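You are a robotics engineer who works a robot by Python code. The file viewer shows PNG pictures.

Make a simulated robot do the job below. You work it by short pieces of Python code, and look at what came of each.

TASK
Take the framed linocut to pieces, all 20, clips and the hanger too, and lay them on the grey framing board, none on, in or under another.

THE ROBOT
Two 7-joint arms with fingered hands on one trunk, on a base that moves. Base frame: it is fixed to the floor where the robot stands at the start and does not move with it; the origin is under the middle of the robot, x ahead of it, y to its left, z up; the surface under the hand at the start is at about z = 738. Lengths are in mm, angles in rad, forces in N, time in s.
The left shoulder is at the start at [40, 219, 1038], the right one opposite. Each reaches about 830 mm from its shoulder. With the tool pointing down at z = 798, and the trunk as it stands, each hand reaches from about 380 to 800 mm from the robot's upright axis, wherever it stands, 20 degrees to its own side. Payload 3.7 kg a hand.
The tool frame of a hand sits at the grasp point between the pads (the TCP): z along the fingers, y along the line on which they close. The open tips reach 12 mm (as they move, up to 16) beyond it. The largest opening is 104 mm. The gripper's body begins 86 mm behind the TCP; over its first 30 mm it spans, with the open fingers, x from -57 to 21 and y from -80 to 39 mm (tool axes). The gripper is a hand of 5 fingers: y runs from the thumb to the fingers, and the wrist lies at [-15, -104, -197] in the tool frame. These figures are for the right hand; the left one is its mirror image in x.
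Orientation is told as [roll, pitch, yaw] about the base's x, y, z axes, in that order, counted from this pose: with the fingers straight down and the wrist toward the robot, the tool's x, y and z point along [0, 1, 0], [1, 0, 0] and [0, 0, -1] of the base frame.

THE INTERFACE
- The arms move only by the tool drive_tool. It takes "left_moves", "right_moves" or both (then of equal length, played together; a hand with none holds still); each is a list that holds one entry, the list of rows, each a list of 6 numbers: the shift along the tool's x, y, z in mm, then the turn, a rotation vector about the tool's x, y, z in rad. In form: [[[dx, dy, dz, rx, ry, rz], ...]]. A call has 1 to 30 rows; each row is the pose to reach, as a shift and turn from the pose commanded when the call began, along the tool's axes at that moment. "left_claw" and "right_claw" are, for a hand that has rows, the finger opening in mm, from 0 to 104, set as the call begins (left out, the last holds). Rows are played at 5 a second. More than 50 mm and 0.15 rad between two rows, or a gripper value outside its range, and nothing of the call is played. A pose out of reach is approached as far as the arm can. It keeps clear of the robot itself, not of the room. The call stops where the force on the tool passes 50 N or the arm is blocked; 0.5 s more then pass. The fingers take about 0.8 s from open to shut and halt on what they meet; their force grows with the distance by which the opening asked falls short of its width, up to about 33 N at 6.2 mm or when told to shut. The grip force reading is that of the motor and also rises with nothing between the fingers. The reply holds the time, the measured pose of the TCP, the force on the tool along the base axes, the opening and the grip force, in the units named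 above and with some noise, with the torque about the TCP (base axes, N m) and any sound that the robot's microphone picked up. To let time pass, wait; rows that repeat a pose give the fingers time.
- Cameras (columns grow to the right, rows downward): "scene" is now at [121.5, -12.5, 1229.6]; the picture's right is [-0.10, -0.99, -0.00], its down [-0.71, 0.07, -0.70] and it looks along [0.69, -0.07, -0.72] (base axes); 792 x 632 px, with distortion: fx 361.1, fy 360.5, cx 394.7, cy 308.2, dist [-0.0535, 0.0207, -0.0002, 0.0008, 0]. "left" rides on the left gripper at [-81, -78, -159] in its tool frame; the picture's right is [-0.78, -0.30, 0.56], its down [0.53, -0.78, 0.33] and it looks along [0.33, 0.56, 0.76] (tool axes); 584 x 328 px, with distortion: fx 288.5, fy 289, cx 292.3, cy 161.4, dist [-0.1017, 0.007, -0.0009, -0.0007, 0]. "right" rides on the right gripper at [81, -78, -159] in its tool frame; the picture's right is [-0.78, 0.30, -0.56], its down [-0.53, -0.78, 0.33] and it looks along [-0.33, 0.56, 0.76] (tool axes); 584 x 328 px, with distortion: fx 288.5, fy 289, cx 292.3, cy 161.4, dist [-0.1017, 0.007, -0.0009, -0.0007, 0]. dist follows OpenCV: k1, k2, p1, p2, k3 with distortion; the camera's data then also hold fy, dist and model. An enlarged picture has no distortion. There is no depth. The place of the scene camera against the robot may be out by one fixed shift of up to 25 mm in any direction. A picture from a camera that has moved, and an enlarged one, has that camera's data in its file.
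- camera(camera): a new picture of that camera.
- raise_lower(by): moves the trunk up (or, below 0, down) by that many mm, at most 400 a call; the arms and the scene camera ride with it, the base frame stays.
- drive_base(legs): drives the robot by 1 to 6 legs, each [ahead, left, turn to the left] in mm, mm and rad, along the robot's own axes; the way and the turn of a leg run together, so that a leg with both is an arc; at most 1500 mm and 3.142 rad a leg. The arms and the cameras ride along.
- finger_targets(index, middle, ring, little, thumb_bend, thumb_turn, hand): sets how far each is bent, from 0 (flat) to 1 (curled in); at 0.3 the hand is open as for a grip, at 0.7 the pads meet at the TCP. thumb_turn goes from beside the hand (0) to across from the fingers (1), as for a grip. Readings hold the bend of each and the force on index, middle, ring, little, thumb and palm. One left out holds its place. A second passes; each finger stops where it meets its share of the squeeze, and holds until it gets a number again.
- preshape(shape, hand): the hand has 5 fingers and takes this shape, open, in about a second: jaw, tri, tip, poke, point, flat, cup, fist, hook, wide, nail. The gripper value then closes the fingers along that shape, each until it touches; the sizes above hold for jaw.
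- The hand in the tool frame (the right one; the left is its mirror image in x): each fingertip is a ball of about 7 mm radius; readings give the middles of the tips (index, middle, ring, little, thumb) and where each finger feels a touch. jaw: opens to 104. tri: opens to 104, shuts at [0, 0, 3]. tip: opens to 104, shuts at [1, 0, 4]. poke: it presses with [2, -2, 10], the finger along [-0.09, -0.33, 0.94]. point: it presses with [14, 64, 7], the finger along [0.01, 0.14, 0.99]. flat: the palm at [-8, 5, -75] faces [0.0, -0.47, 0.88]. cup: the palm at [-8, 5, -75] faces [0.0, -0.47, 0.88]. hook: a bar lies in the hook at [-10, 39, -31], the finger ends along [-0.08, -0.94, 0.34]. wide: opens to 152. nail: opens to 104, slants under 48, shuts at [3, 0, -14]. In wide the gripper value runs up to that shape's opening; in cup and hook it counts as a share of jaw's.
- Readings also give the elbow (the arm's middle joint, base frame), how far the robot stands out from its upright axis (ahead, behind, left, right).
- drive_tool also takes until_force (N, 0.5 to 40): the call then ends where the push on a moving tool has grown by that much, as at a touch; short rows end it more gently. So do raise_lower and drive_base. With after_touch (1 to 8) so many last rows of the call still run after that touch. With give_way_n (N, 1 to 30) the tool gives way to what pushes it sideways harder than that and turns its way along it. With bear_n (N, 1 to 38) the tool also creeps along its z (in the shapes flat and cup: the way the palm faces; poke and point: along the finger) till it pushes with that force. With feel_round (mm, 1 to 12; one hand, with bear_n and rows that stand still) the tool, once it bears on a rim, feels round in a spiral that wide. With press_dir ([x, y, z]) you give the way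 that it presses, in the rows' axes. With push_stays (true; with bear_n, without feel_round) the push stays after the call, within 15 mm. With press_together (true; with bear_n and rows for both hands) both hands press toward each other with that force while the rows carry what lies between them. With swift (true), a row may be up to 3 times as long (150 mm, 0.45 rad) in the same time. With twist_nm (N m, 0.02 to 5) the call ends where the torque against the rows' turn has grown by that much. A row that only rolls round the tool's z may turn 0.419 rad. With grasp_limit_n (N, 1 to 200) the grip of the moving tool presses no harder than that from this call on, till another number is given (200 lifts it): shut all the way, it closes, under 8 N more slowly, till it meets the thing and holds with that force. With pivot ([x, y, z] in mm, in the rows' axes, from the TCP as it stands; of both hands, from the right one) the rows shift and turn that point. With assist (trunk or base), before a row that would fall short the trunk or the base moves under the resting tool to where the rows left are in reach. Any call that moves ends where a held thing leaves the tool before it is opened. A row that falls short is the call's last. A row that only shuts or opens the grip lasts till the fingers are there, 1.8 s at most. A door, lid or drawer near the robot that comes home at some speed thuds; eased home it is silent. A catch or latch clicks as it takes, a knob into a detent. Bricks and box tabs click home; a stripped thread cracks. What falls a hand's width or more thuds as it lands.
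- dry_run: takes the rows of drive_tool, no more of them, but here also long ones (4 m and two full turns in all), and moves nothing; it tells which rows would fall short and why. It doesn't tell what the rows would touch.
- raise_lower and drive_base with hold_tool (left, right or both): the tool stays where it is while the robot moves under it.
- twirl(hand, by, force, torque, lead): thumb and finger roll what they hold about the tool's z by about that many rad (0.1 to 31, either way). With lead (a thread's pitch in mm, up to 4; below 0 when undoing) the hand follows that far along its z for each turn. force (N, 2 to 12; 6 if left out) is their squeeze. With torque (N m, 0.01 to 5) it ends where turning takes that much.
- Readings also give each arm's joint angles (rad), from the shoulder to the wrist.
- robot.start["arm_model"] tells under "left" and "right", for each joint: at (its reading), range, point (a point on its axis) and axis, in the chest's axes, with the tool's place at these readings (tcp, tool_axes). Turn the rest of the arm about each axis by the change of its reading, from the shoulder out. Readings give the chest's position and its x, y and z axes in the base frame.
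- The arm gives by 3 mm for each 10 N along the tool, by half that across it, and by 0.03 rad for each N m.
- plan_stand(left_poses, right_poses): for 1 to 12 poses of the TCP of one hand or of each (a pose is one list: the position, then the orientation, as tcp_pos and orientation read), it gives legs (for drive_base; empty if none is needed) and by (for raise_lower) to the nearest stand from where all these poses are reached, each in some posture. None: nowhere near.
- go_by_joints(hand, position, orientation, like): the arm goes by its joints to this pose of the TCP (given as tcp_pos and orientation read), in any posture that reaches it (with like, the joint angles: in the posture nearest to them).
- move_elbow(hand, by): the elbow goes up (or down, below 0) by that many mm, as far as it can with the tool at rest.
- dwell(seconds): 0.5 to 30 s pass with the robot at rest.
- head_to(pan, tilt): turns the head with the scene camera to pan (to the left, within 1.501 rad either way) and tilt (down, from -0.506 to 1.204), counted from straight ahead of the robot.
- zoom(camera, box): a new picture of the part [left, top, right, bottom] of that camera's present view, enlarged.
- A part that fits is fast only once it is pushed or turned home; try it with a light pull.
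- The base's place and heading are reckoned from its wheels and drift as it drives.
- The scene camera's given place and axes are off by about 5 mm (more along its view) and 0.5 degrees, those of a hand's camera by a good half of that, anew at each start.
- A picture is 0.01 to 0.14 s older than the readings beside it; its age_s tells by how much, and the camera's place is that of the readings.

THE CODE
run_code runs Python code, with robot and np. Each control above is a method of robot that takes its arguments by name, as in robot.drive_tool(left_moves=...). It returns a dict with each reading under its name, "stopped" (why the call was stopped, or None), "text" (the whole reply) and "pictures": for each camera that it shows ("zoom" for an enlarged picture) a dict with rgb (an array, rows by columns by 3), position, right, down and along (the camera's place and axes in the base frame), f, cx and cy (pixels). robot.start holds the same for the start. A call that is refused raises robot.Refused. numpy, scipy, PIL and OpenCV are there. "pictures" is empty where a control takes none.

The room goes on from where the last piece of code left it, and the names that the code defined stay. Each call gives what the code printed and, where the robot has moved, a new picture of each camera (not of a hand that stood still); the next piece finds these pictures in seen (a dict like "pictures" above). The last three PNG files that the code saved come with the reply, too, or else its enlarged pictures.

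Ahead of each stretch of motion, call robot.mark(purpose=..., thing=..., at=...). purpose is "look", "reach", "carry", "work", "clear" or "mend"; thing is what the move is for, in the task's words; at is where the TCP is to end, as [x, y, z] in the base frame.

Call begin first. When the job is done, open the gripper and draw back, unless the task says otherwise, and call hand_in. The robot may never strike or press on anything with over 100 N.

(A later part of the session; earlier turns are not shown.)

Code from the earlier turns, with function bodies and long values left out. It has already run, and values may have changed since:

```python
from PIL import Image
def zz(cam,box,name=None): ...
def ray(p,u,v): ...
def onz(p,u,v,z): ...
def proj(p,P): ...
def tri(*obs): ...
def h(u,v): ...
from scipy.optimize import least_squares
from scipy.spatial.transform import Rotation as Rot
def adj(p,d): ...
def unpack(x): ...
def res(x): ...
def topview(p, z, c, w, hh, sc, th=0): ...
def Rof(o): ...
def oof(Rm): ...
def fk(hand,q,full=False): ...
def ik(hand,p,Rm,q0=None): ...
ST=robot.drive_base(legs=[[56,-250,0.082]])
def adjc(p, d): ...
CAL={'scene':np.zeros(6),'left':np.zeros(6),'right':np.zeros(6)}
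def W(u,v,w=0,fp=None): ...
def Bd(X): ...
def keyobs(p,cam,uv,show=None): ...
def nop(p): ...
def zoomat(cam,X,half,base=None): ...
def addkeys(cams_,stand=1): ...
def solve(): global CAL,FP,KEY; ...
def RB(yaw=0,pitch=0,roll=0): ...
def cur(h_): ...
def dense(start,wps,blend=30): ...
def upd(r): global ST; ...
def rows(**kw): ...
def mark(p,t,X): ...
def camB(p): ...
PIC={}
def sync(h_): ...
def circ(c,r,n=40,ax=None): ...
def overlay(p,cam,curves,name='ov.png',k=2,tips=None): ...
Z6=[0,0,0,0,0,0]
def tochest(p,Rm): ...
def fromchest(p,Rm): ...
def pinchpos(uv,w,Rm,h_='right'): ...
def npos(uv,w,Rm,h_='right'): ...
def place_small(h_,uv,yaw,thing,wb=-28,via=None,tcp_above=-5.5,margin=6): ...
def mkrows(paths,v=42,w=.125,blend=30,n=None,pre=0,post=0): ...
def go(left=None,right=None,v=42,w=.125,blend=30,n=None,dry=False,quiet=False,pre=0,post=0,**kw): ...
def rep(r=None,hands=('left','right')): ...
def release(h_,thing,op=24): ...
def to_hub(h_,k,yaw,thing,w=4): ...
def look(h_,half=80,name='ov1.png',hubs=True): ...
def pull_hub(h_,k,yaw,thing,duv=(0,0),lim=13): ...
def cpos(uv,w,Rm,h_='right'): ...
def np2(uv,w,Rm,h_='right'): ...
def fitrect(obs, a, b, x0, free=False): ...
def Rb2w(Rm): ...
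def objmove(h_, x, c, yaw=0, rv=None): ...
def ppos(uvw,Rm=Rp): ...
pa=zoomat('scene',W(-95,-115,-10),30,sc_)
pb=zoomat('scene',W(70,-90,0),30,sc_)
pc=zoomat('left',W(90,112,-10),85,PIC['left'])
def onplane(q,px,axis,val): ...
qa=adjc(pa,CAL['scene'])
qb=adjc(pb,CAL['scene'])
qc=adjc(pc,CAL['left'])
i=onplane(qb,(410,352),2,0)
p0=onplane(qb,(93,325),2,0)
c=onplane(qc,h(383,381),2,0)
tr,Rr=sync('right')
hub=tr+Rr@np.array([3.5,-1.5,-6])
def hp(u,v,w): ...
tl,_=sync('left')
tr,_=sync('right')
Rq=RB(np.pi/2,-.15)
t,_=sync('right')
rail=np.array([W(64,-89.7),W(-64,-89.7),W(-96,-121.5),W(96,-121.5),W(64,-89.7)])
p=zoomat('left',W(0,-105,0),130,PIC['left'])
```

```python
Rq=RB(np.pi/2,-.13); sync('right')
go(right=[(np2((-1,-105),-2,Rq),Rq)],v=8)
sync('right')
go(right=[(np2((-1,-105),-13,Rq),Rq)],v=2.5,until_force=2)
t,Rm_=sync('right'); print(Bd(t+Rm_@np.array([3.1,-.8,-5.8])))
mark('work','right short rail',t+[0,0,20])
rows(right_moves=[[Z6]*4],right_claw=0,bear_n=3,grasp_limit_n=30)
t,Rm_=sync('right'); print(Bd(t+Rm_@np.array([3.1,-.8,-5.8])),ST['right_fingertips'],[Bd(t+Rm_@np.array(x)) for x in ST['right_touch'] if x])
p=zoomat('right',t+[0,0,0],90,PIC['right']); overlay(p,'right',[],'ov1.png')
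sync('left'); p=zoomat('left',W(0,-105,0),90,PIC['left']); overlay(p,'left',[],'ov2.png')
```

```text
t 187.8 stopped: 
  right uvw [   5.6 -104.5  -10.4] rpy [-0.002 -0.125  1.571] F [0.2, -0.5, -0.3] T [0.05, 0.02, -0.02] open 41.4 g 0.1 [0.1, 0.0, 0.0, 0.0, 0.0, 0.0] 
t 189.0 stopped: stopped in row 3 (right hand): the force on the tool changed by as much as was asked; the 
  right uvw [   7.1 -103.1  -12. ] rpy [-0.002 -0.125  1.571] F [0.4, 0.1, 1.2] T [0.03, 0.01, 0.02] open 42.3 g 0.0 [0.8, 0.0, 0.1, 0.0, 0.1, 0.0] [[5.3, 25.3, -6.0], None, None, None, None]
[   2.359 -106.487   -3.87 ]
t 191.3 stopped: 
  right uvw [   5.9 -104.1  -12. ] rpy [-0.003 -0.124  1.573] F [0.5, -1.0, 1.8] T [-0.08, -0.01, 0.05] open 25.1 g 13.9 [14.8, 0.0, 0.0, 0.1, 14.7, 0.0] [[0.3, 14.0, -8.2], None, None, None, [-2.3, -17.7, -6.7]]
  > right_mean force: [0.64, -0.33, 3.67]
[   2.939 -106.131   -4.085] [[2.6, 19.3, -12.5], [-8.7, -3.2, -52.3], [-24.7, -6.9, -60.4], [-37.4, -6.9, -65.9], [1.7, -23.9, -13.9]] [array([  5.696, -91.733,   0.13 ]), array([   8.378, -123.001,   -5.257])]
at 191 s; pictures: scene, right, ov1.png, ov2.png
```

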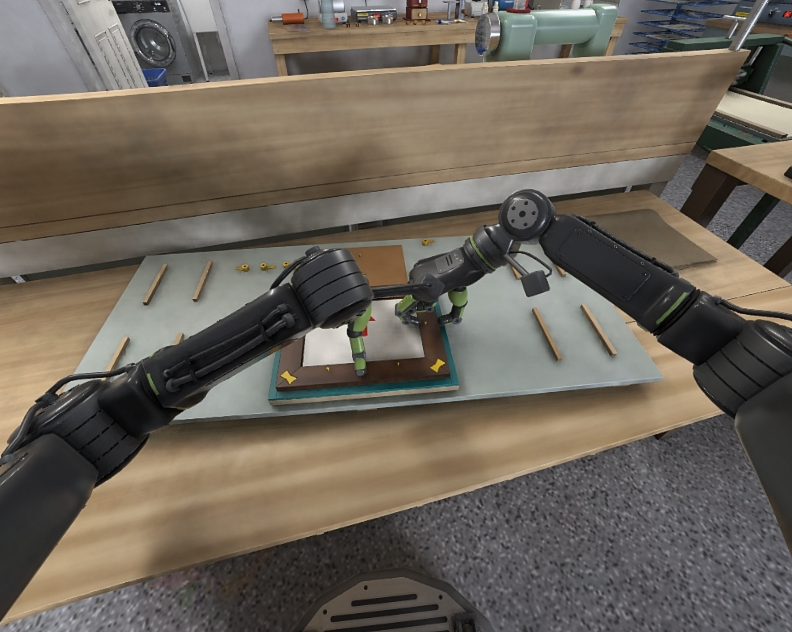

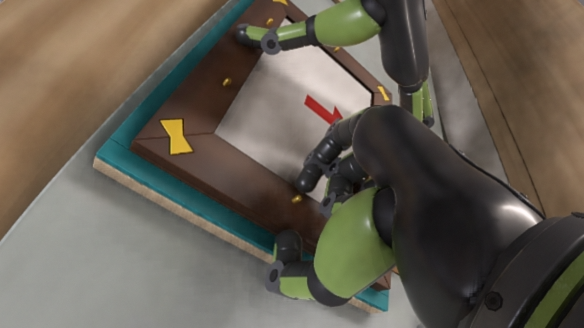

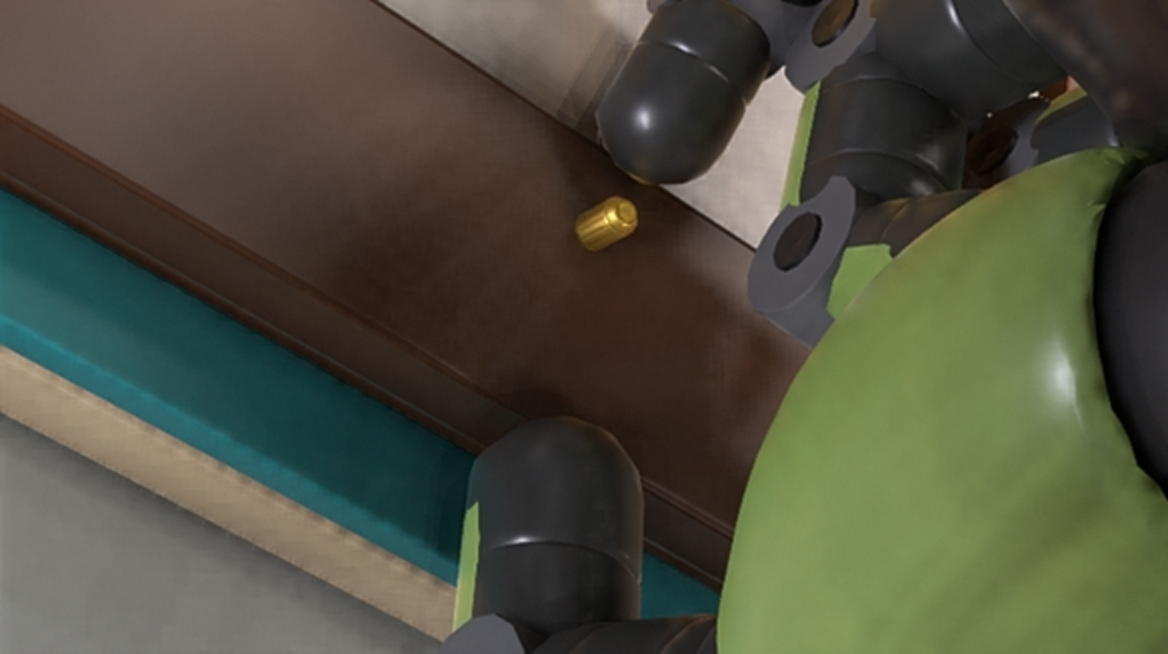

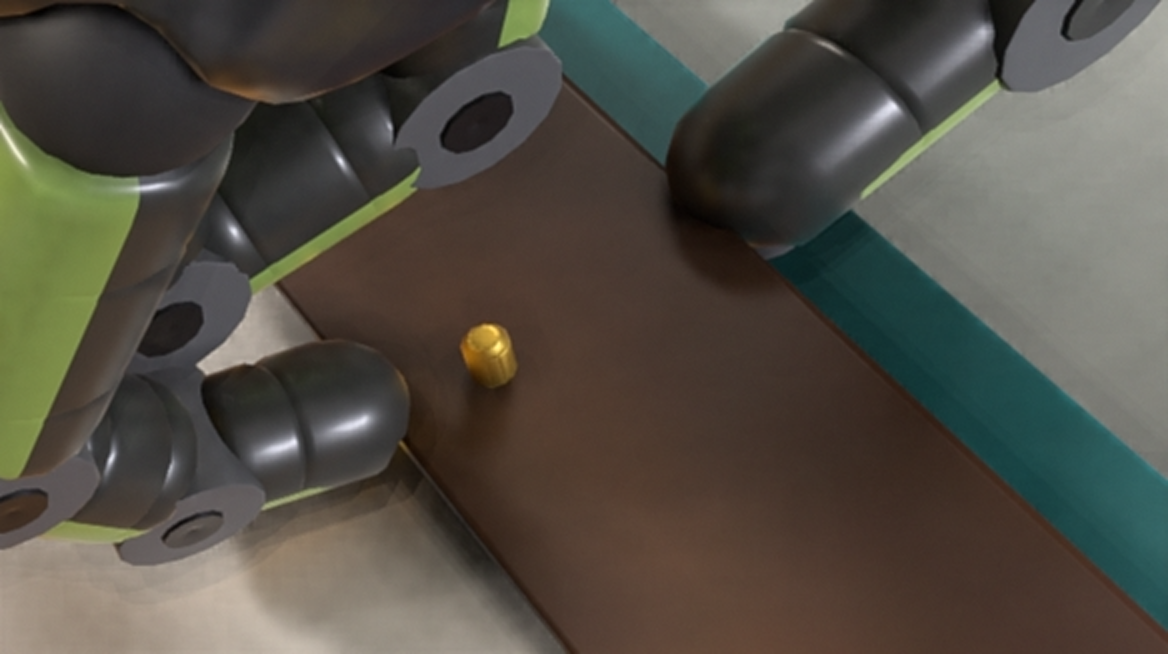

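```python
t,Rm_=sync('right'); GR=(t.copy(),Rm_.copy())
go(right=[(t+[0,0,9],None)],v=1.5,until_force=14)
t,Rm_=sync('right'); print(Bd(t)-Bd(GR[0]),ST['left_ft_force'],ST['left_finger forces'])
def views(c=(0,-105,0),half=130,sc=True):
    sync('right');p=zoomat('right',W(c[0]-40,c[1],c[2]),half,PIC['right']); overlay(p,'right',[],'ov1.png')
    sync('left'); p=zoomat('left',W(*c),half,PIC['left']); overlay(p,'left',[],'ov2.png')
    if sc:
        p=zoomat('scene',W(*c),70,robot.camera(camera='scene')['pictures']['scene']); Image.fromarray(p['rgb']).save('c.png')
views()
```

```text
t 193.4 stopped: 
  right uvw [   5.1 -103.4   -3.8] rpy [-0.003 -0.125  1.576] F [-0.4, -2.2, -1.4] T [-0.02, 0.01, 0.16] open 22.1 g 30.3 [27.4, 0.0, 0.1, 0.0, 27.9, 0.1] [[-1.3, 13.2, -7.1], None, None, None, [-2.1, -18.5, -6.9]]
[-1.561  0.127  7.576] [1.4, 1.0, 19.8] [0.0, 11.9, 0.0, 0.0, 8.1, 0.0]
at 193 s; pictures: scene, right, ov1.png, ov2.png, c.png
```

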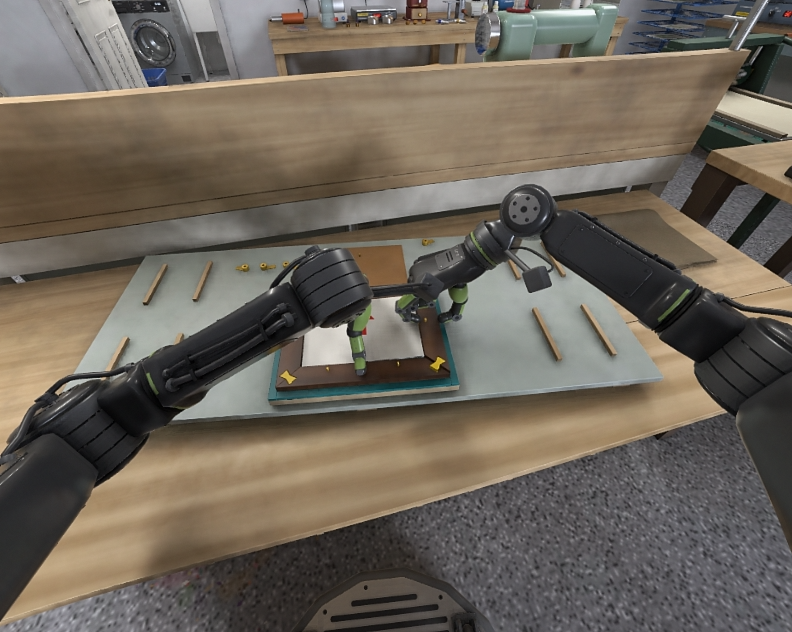

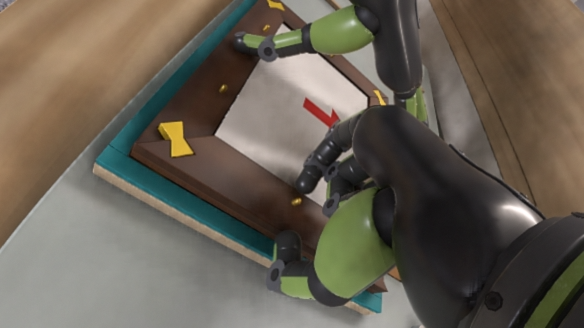

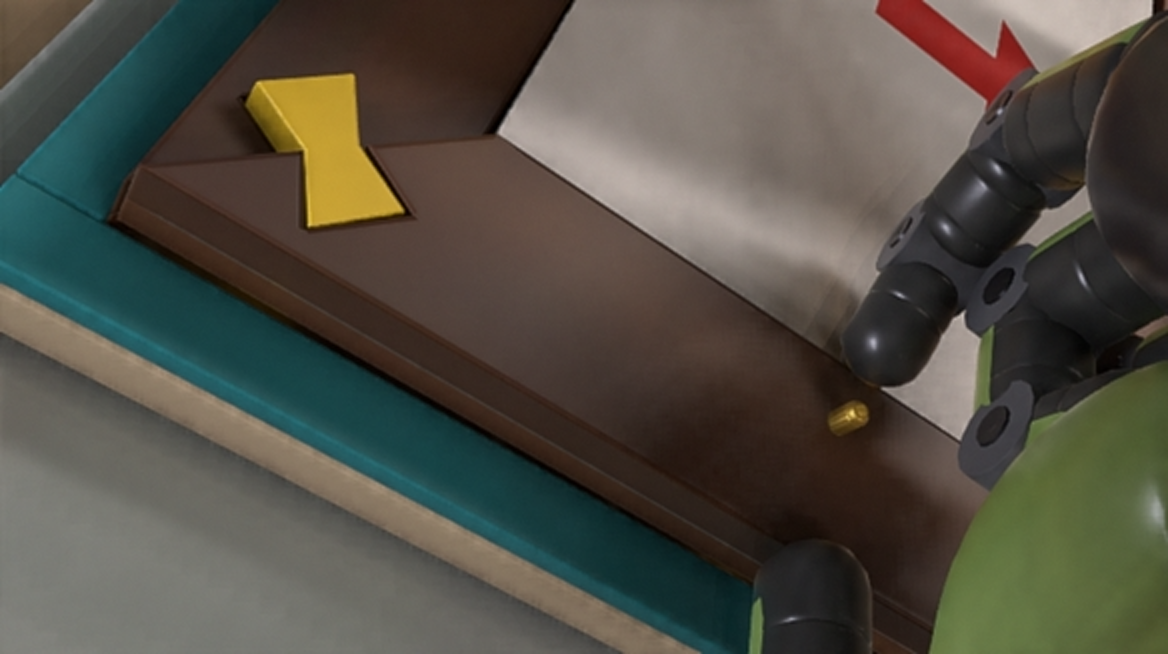

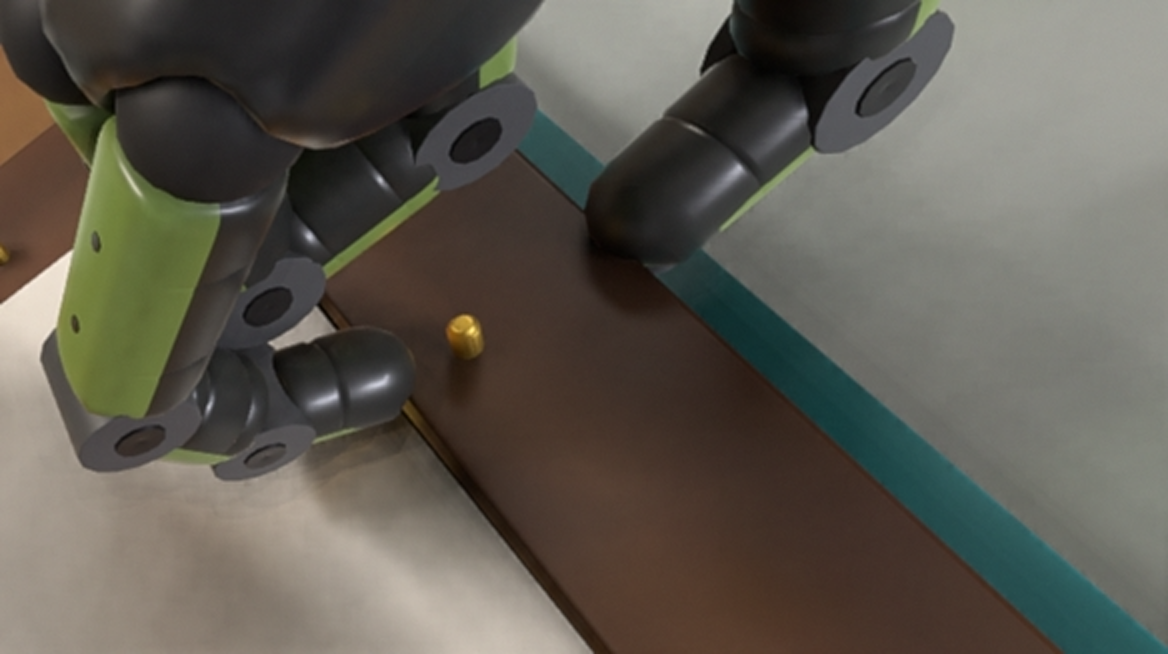

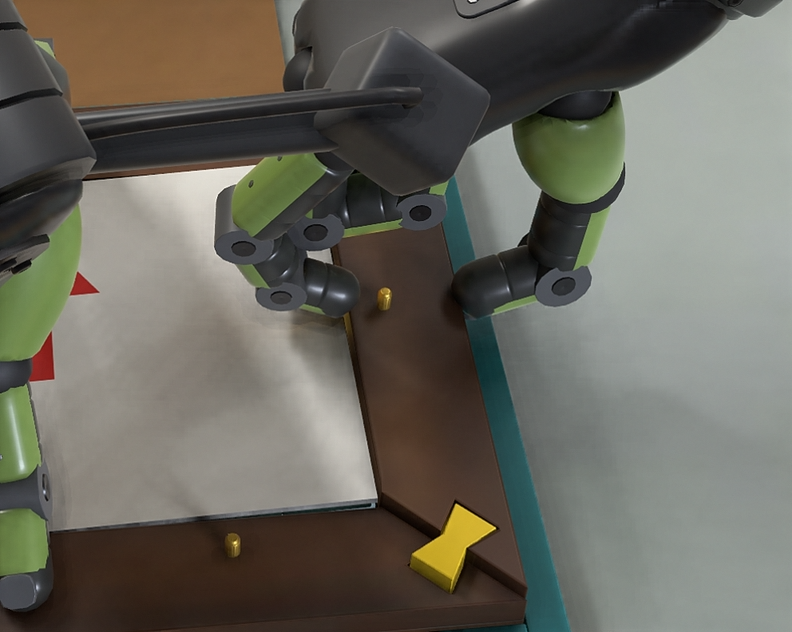

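```python
t,Rm_=sync('right')
Rz=lambda a: Rot.from_euler('z',a).as_matrix()
go(right=[(t+[0,0,4],Rz(.025)@Rm_)],v=1.5,post=2,until_force=10)
t,Rm_=sync('right'); print(Bd(t)-Bd(GR[0]),ST['left_ft_force'],ST['left_finger forces'])
sync('right');p=zoomat('right',W(-70,-100,5),90,PIC['right']); overlay(p,'right',[],'ov1.png')
sync('left'); Image.fromarray(PIC['left']['rgb']).resize((1168,656)).save('ov2.png')
p=zoomat('scene',W(-60,-95,0),40,robot.camera(camera='scene')['pictures']['scene']); Image.fromarray(p['rgb']).save('c.png')
```

```text
t 194.6 stopped: 
  right uvw [   5.7 -105.    -0.2] rpy [-0.004 -0.128  1.597] F [1.2, -1.3, -1.0] T [-0.04, -0.01, 0.15] open 21.7 g 30.4 [27.4, 0.1, 0.0, 0.0, 28.1, 0.0] [[-1.0, 14.1, -7.2], None, None, None, [-0.6, -19.7, -6.0]]
  > right_mean force: [0.45, -0.82, -1.04]
[-1.183  0.144 12.083] [-0.2, 0.7, 20.2] [0.0, 12.7, 0.1, 0.1, 7.9, 0.0]
at 195 s; pictures: scene, right, ov1.png, ov2.png, c.png
```

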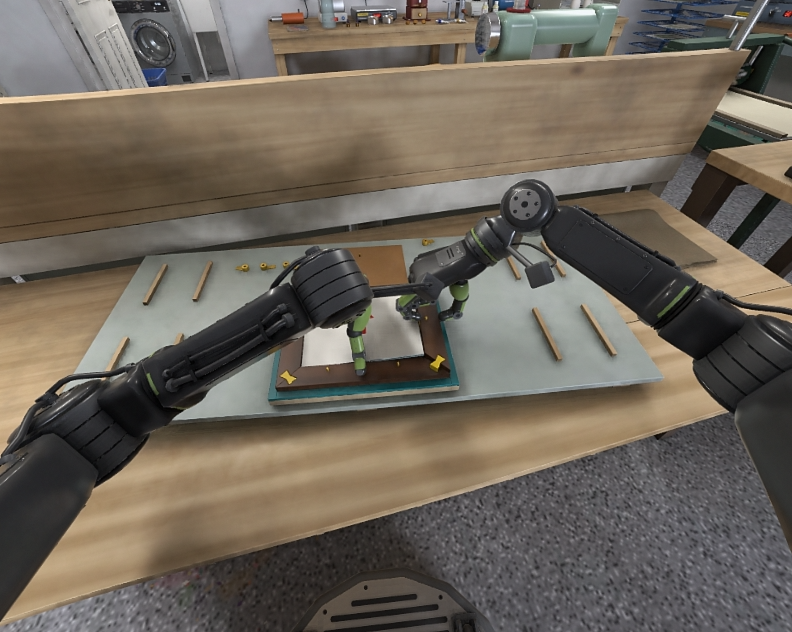

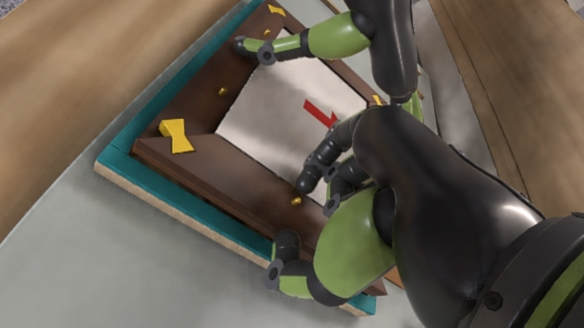

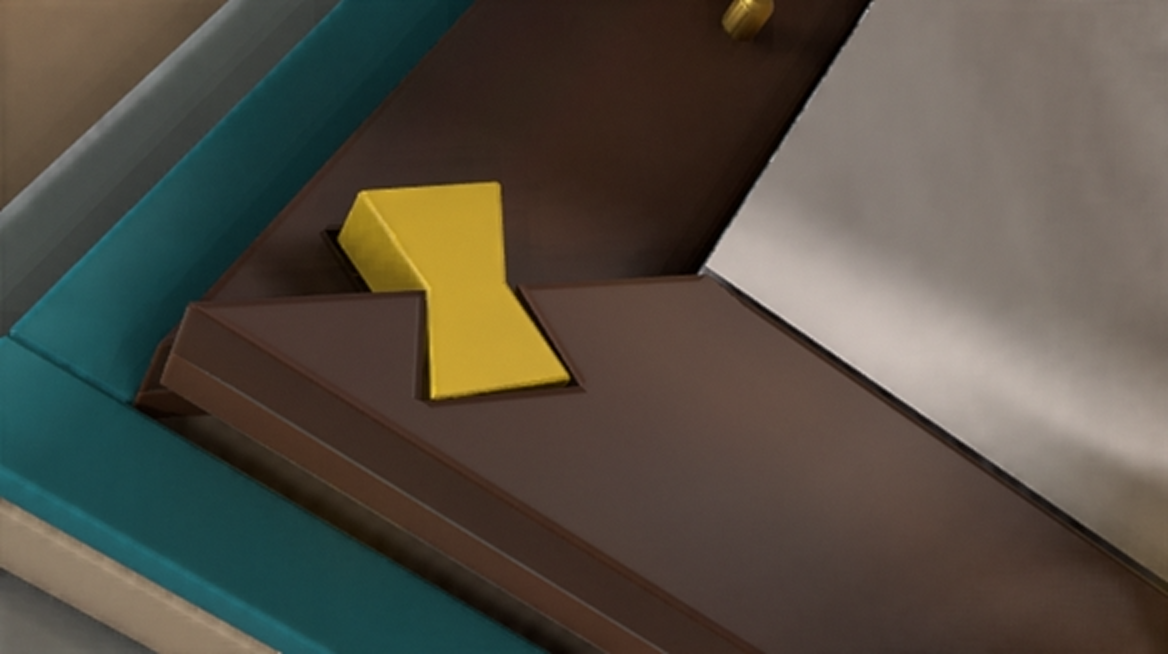

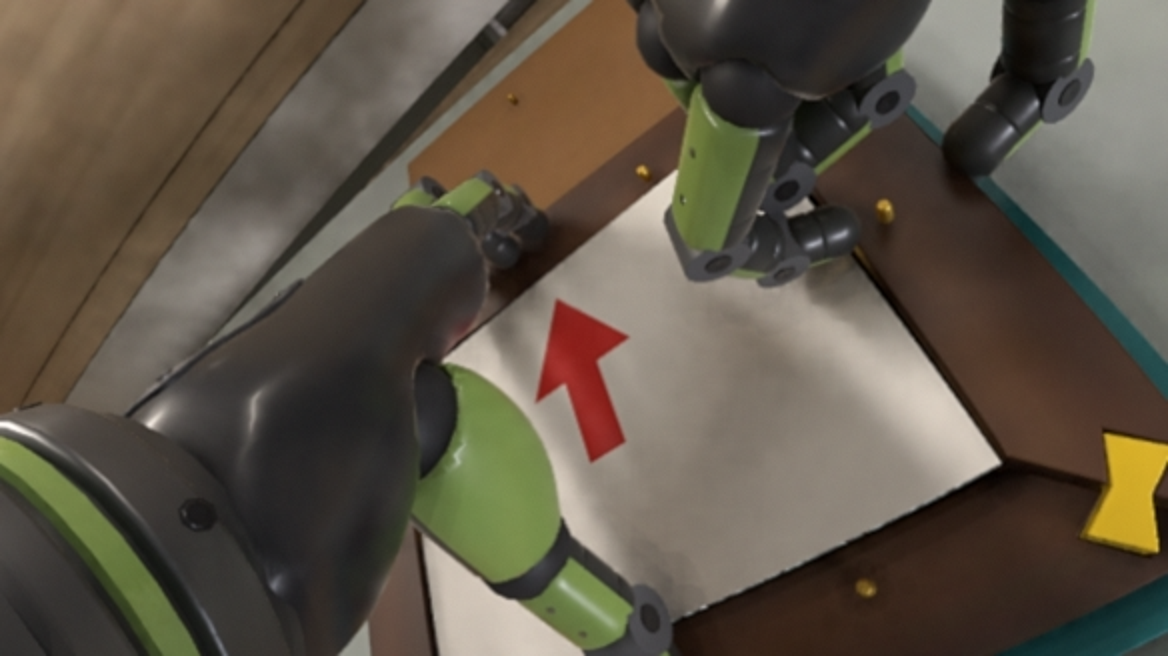

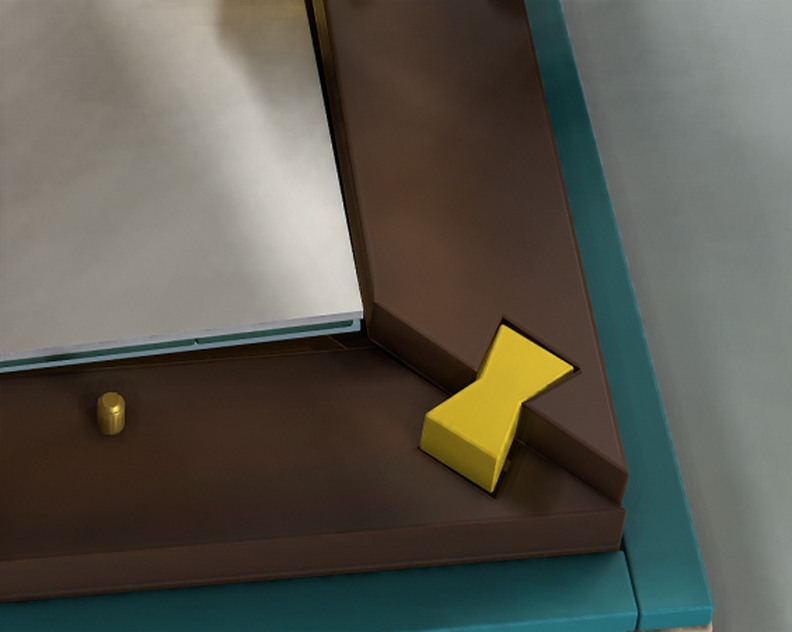

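```python
t,Rm_=sync('right'); ev=W(0,1)-W(0,0); eu=W(1,0)-W(0,0); ez=np.array([0,0,1.])
go(right=[(t+4*ez-1.5*ev,None)],v=1.5,post=2,until_force=8)
t,Rm_=sync('right'); print(Bd(t)-Bd(GR[0]),ST['left_ft_force'],ST['left_finger forces'])
pr=zoomat('right',W(-40,-100,10),130,PIC['right']); overlay(pr,'right',[],'ov1.png')
pr2=zoomat('right',W(80,-115,10),60,PIC['right']); overlay(pr2,'right',[],'ov2.png')
ps=zoomat('scene',W(-30,-95,0),55,robot.camera(camera='scene')['pictures']['scene']); Image.fromarray(ps['rgb']).save('c.png')
```

```text
t 195.9 stopped: 
  right uvw [   5.4 -105.5    4.1] rpy [-0.004 -0.127  1.597] F [0.8, -0.3, -0.5] T [-0.02, 0.04, 0.09] open 21.7 g 29.8 [27.5, 0.0, 0.1, 0.0, 27.9, 0.0] [[-2.3, 14.2, -7.9], None, None, None, [0.0, -19.1, -5.8]]
  > right_mean force: [1.43, -0.97, -0.89]
[-2.624 -3.534 15.165] [0.1, 0.9, 20.5] [0.1, 12.4, 0.0, 0.0, 7.5, 0.1]
at 196 s; pictures: scene, right, ov1.png, ov2.png, c.png
```

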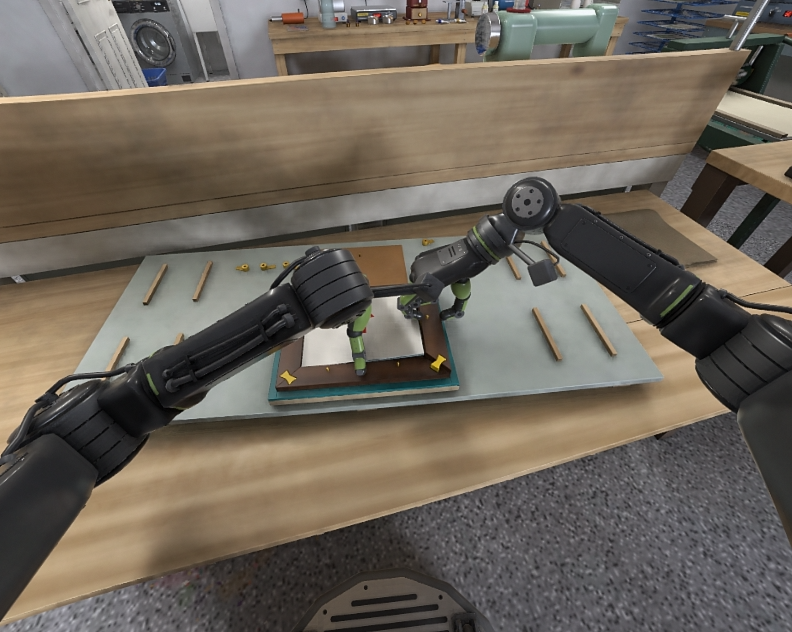

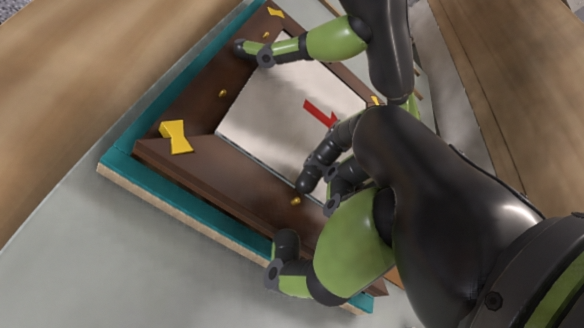

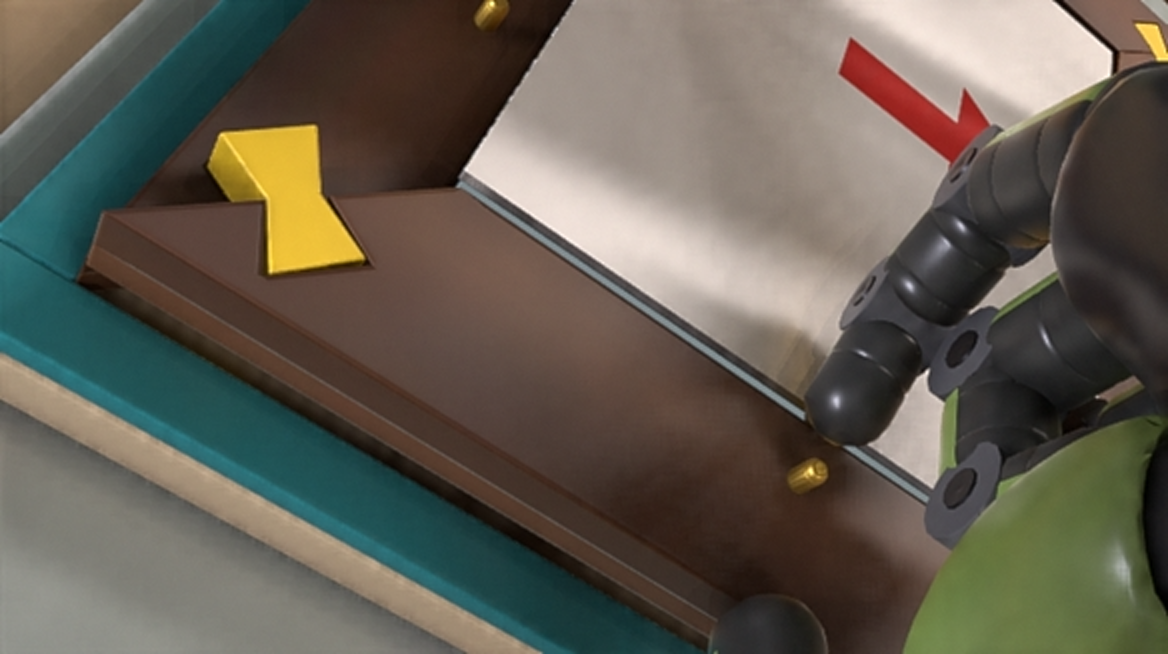

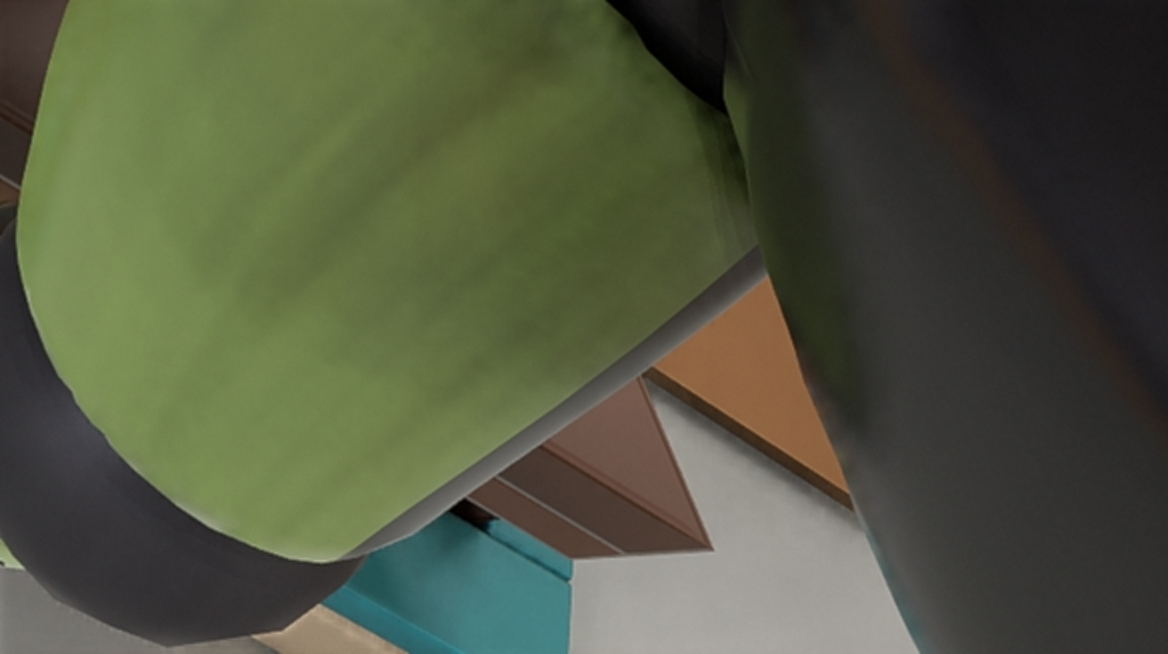

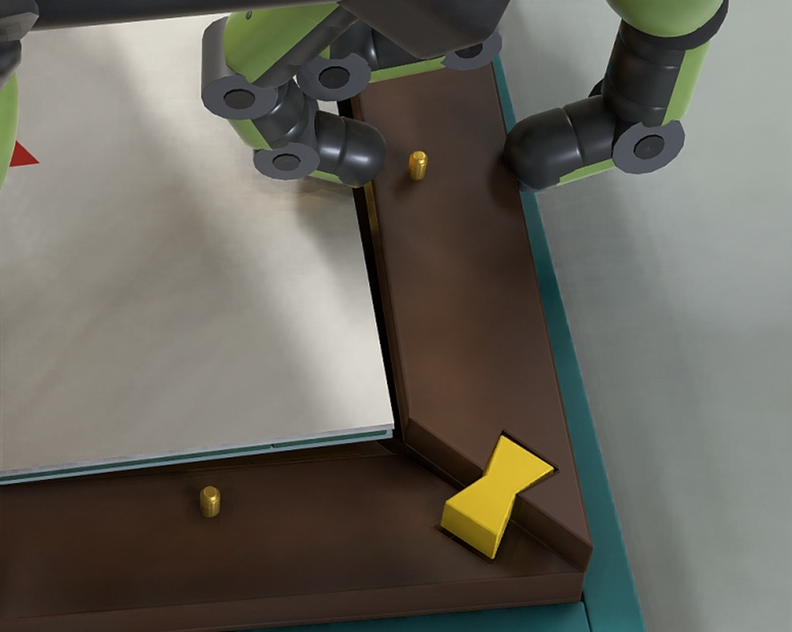

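```python
t,Rm_=sync('right')
mark('carry','right short rail',W(0,-228,-25))
go(right=[(t-24*ev,None)],v=3,until_force=6)
t,Rm_=sync('right'); print(Bd(t)-Bd(GR[0]),ST['left_ft_force'],ST['left_finger forces'])
pr=zoomat('right',W(-40,-110,10),150,PIC['right']); overlay(pr,'right',[],'ov1.png')
sync('left'); pl=zoomat('left',W(0,-110,0),170,PIC['left']); overlay(pl,'left',[],'ov2.png')
ps=zoomat('scene',W(-10,-105,0),65,robot.camera(camera='scene')['pictures']['scene']); Image.fromarray(ps['rgb']).save('c.png')
```

```text
t 198.2 stopped: 
  right uvw [   5.7 -128.2    4.2] rpy [-0.004 -0.127  1.596] F [0.2, -0.5, -0.4] T [0.01, 0.01, -0.01] open 20.6 g 29.6 [28.7, 0.0, 0.0, 0.0, 28.1, 0.0] [[-2.6, 14.4, -6.1], None, None, None, [-0.3, -18.0, -4.5]]
[ -0.892 -23.257  15.351] [-0.4, 0.9, 19.5] [0.0, 12.2, 0.1, 0.0, 8.1, 0.0]
at 198 s; pictures: scene, right, ov1.png, ov2.png, c.png
```

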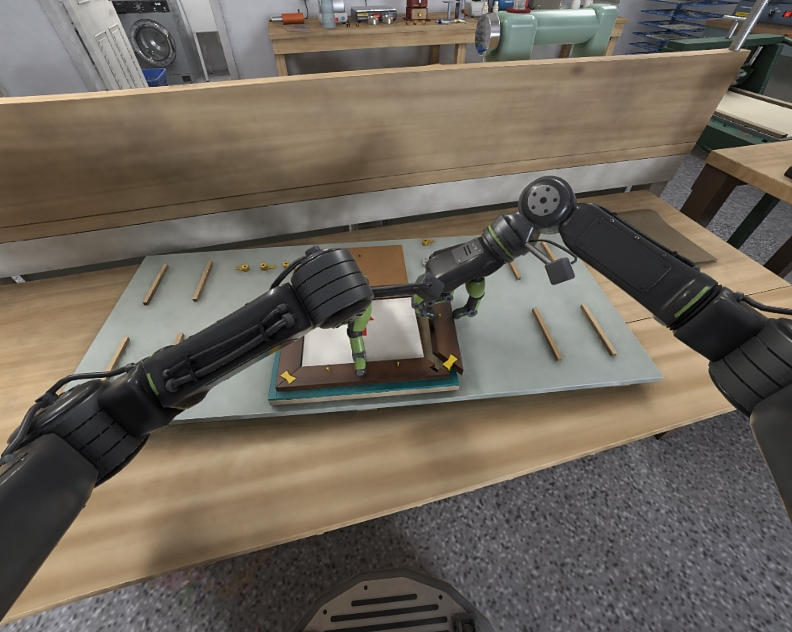

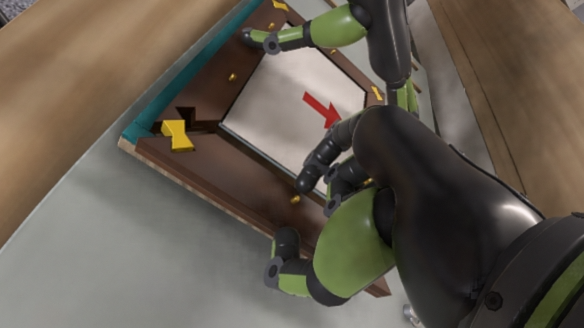

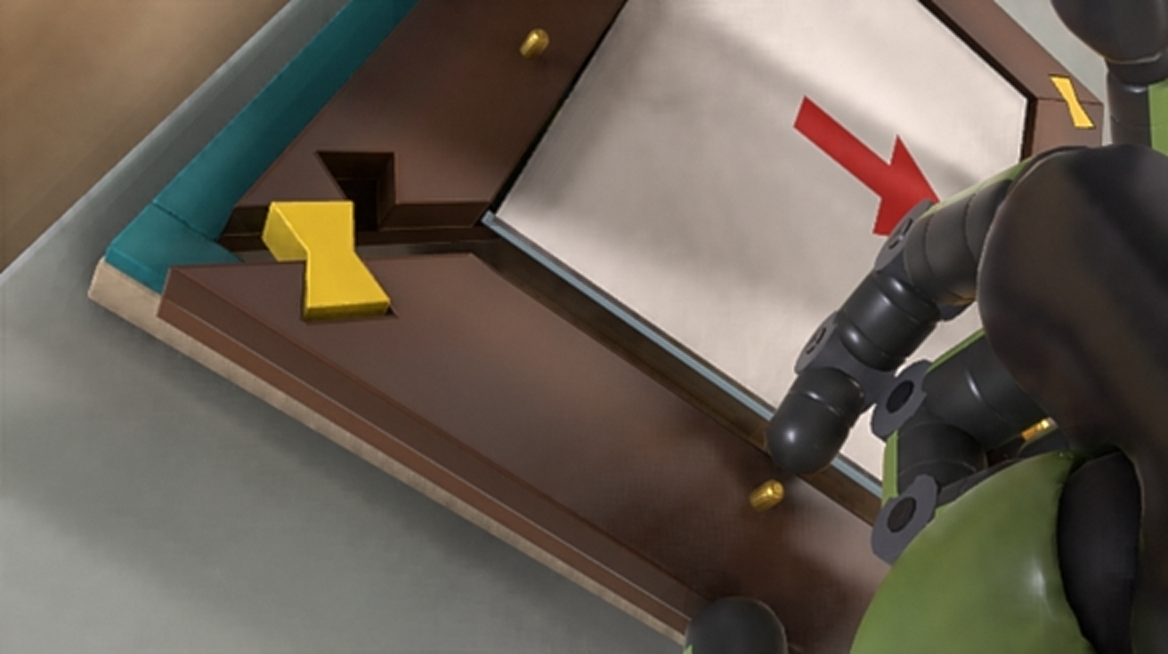

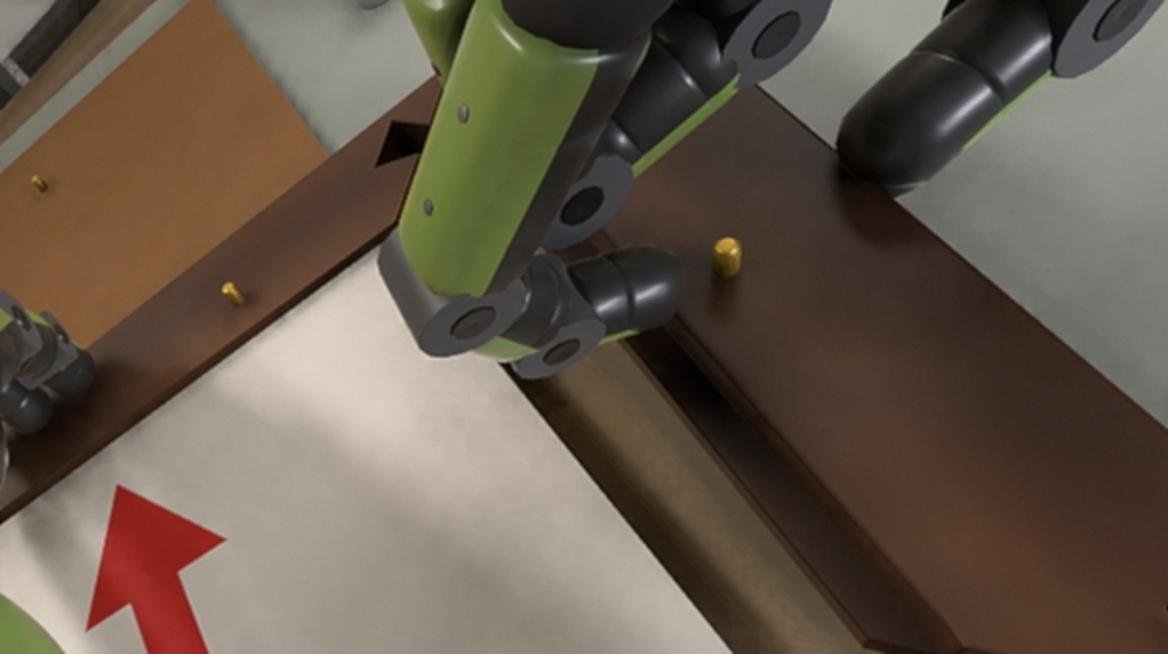

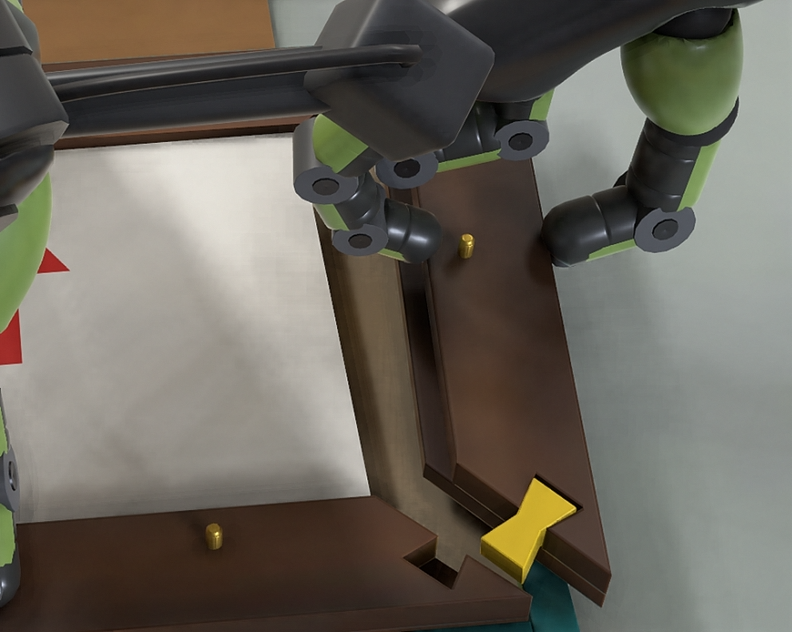

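```python
def fitpts(obs,x0):
    def f(x):
        r=[]
        for q,m,px in obs:
            X=W(*(x[:3]+Rot.from_rotvec(x[3:6]).apply(m))); r+=list((proj(q,X)[0]-px)/q['f']*np.linalg.norm(X-q['position']))
        return r
    s=least_squares(f,x0); return s.x,np.round(s.fun,1)
qs=adjc(ps,CAL['scene']); qr=adjc(pr,CAL['right']); ql=adjc(pl,CAL['left']); qf=adjc(PIC['right'],CAL['right'])
ob=[(qs,(-96,-16,0),(610,572)),(qs,(-64,16,0),(456,462)),(qs,(0,5.5,6.6),(467,238)),(qr,(-96,-16,0),h(171,267)),(qr,(-64,16,0),h(472,253)),(qr,(0,5.5,6.6),h(775,489)),(qf,(96,-16,0),(391,295)),(ql,(0,5.5,6.6),h(728,246)),(ql,(-64,16,0),h(962,648))]
RL,e=fitpts(ob,np.r_[0,-128,12,0,0,0.]); print(RL,e)
a=objmove('right',RL,(0,-190,12)); b=objmove('right',RL,(0,-226,-5)); c=objmove('right',RL,(0,-226,-18))
print(go(right=[a,b,c],dry=True), oof(b[1]))
```

```text
[  -0.305 -128.374   11.004    0.003   -0.054   -0.047] [ 0.8  0.9  0.3  0.7  0.3  0.5  2.9  0.   2.1  0.7  1.7  0.5  0.1 -0.2  1.1  1.   1.2  1.5]
every row is in reach
right fingertips at the last pose, as now bent (base frame): [[583.0, -411.0, 787.0], [602.0, -436.0, 831.0], [618.0, -436.0, 837.0], [630.0, -436.0, 840.0], [589.0, -452.0, 784.0]] [ 0.052 -0.127  1.719]
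at 198 s; pictures: scene
```

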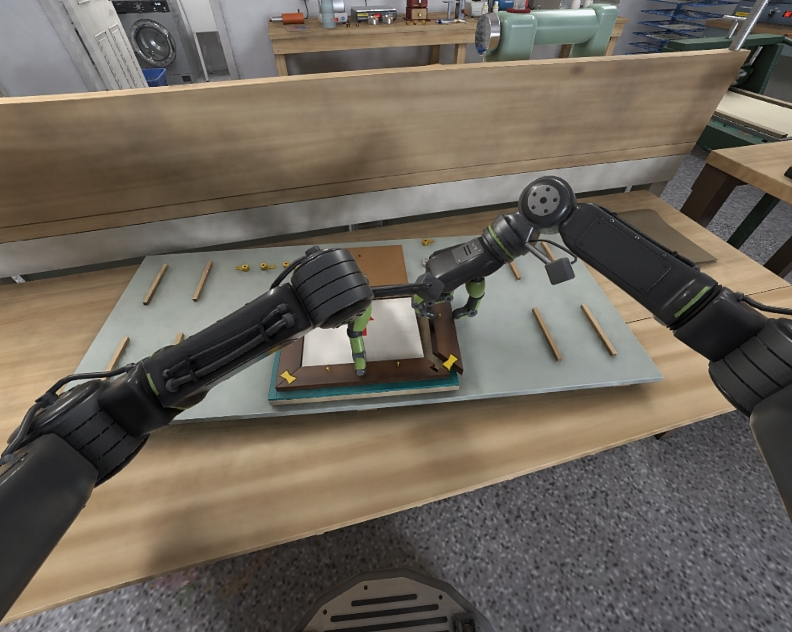

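```python
sync('right')
mark('carry','right short rail',c[0])
go(right=[a,b],v=18,blend=15)
sync('right')
go(right=[c],v=2.5,until_force=2.5)
t,_=sync('right')
pr=zoomat('right',W(-40,-226,-12),150,PIC['right']); overlay(pr,'right',[],'ov1.png')
sync('left'); pl=zoomat('left',W(0,-200,-12),150,PIC['left']); overlay(pl,'left',[],'ov2.png')
ps=zoomat('scene',W(-10,-200,-12),80,robot.camera(camera='scene')['pictures']['scene']); Image.fromarray(ps['rgb']).save('c.png')
```

```text
t 200.7 stopped: 
  right uvw [   5.5 -226.6  -13.1] rpy [ 0.054 -0.127  1.636] F [-0.3, -0.7, -0.5] T [-0.01, 0.0, 0.04] open 20.5 g 29.8 [28.4, 0.0, 0.1, 0.1, 28.2, 0.0] [[-1.4, 15.3, -4.5], None, None, None, [-3.4, -16.7, -6.0]]
t 202.4 stopped: stopped in row 6 (right hand): the force on the tool changed by as much as was asked; the 
  right uvw [   4.6 -224.7  -20.1] rpy [ 0.052 -0.129  1.636] F [0.5, -0.3, -0.5] T [0.0, 0.01, 0.02] open 20.5 g 29.8 [29.2, 0.1, 0.0, 0.1, 28.5, 0.0] [[-0.4, 15.3, -5.0], None, None, None, [-1.7, -16.3, -5.7]]
at 202 s; pictures: scene, right, ov1.png, ov2.png, c.png
```

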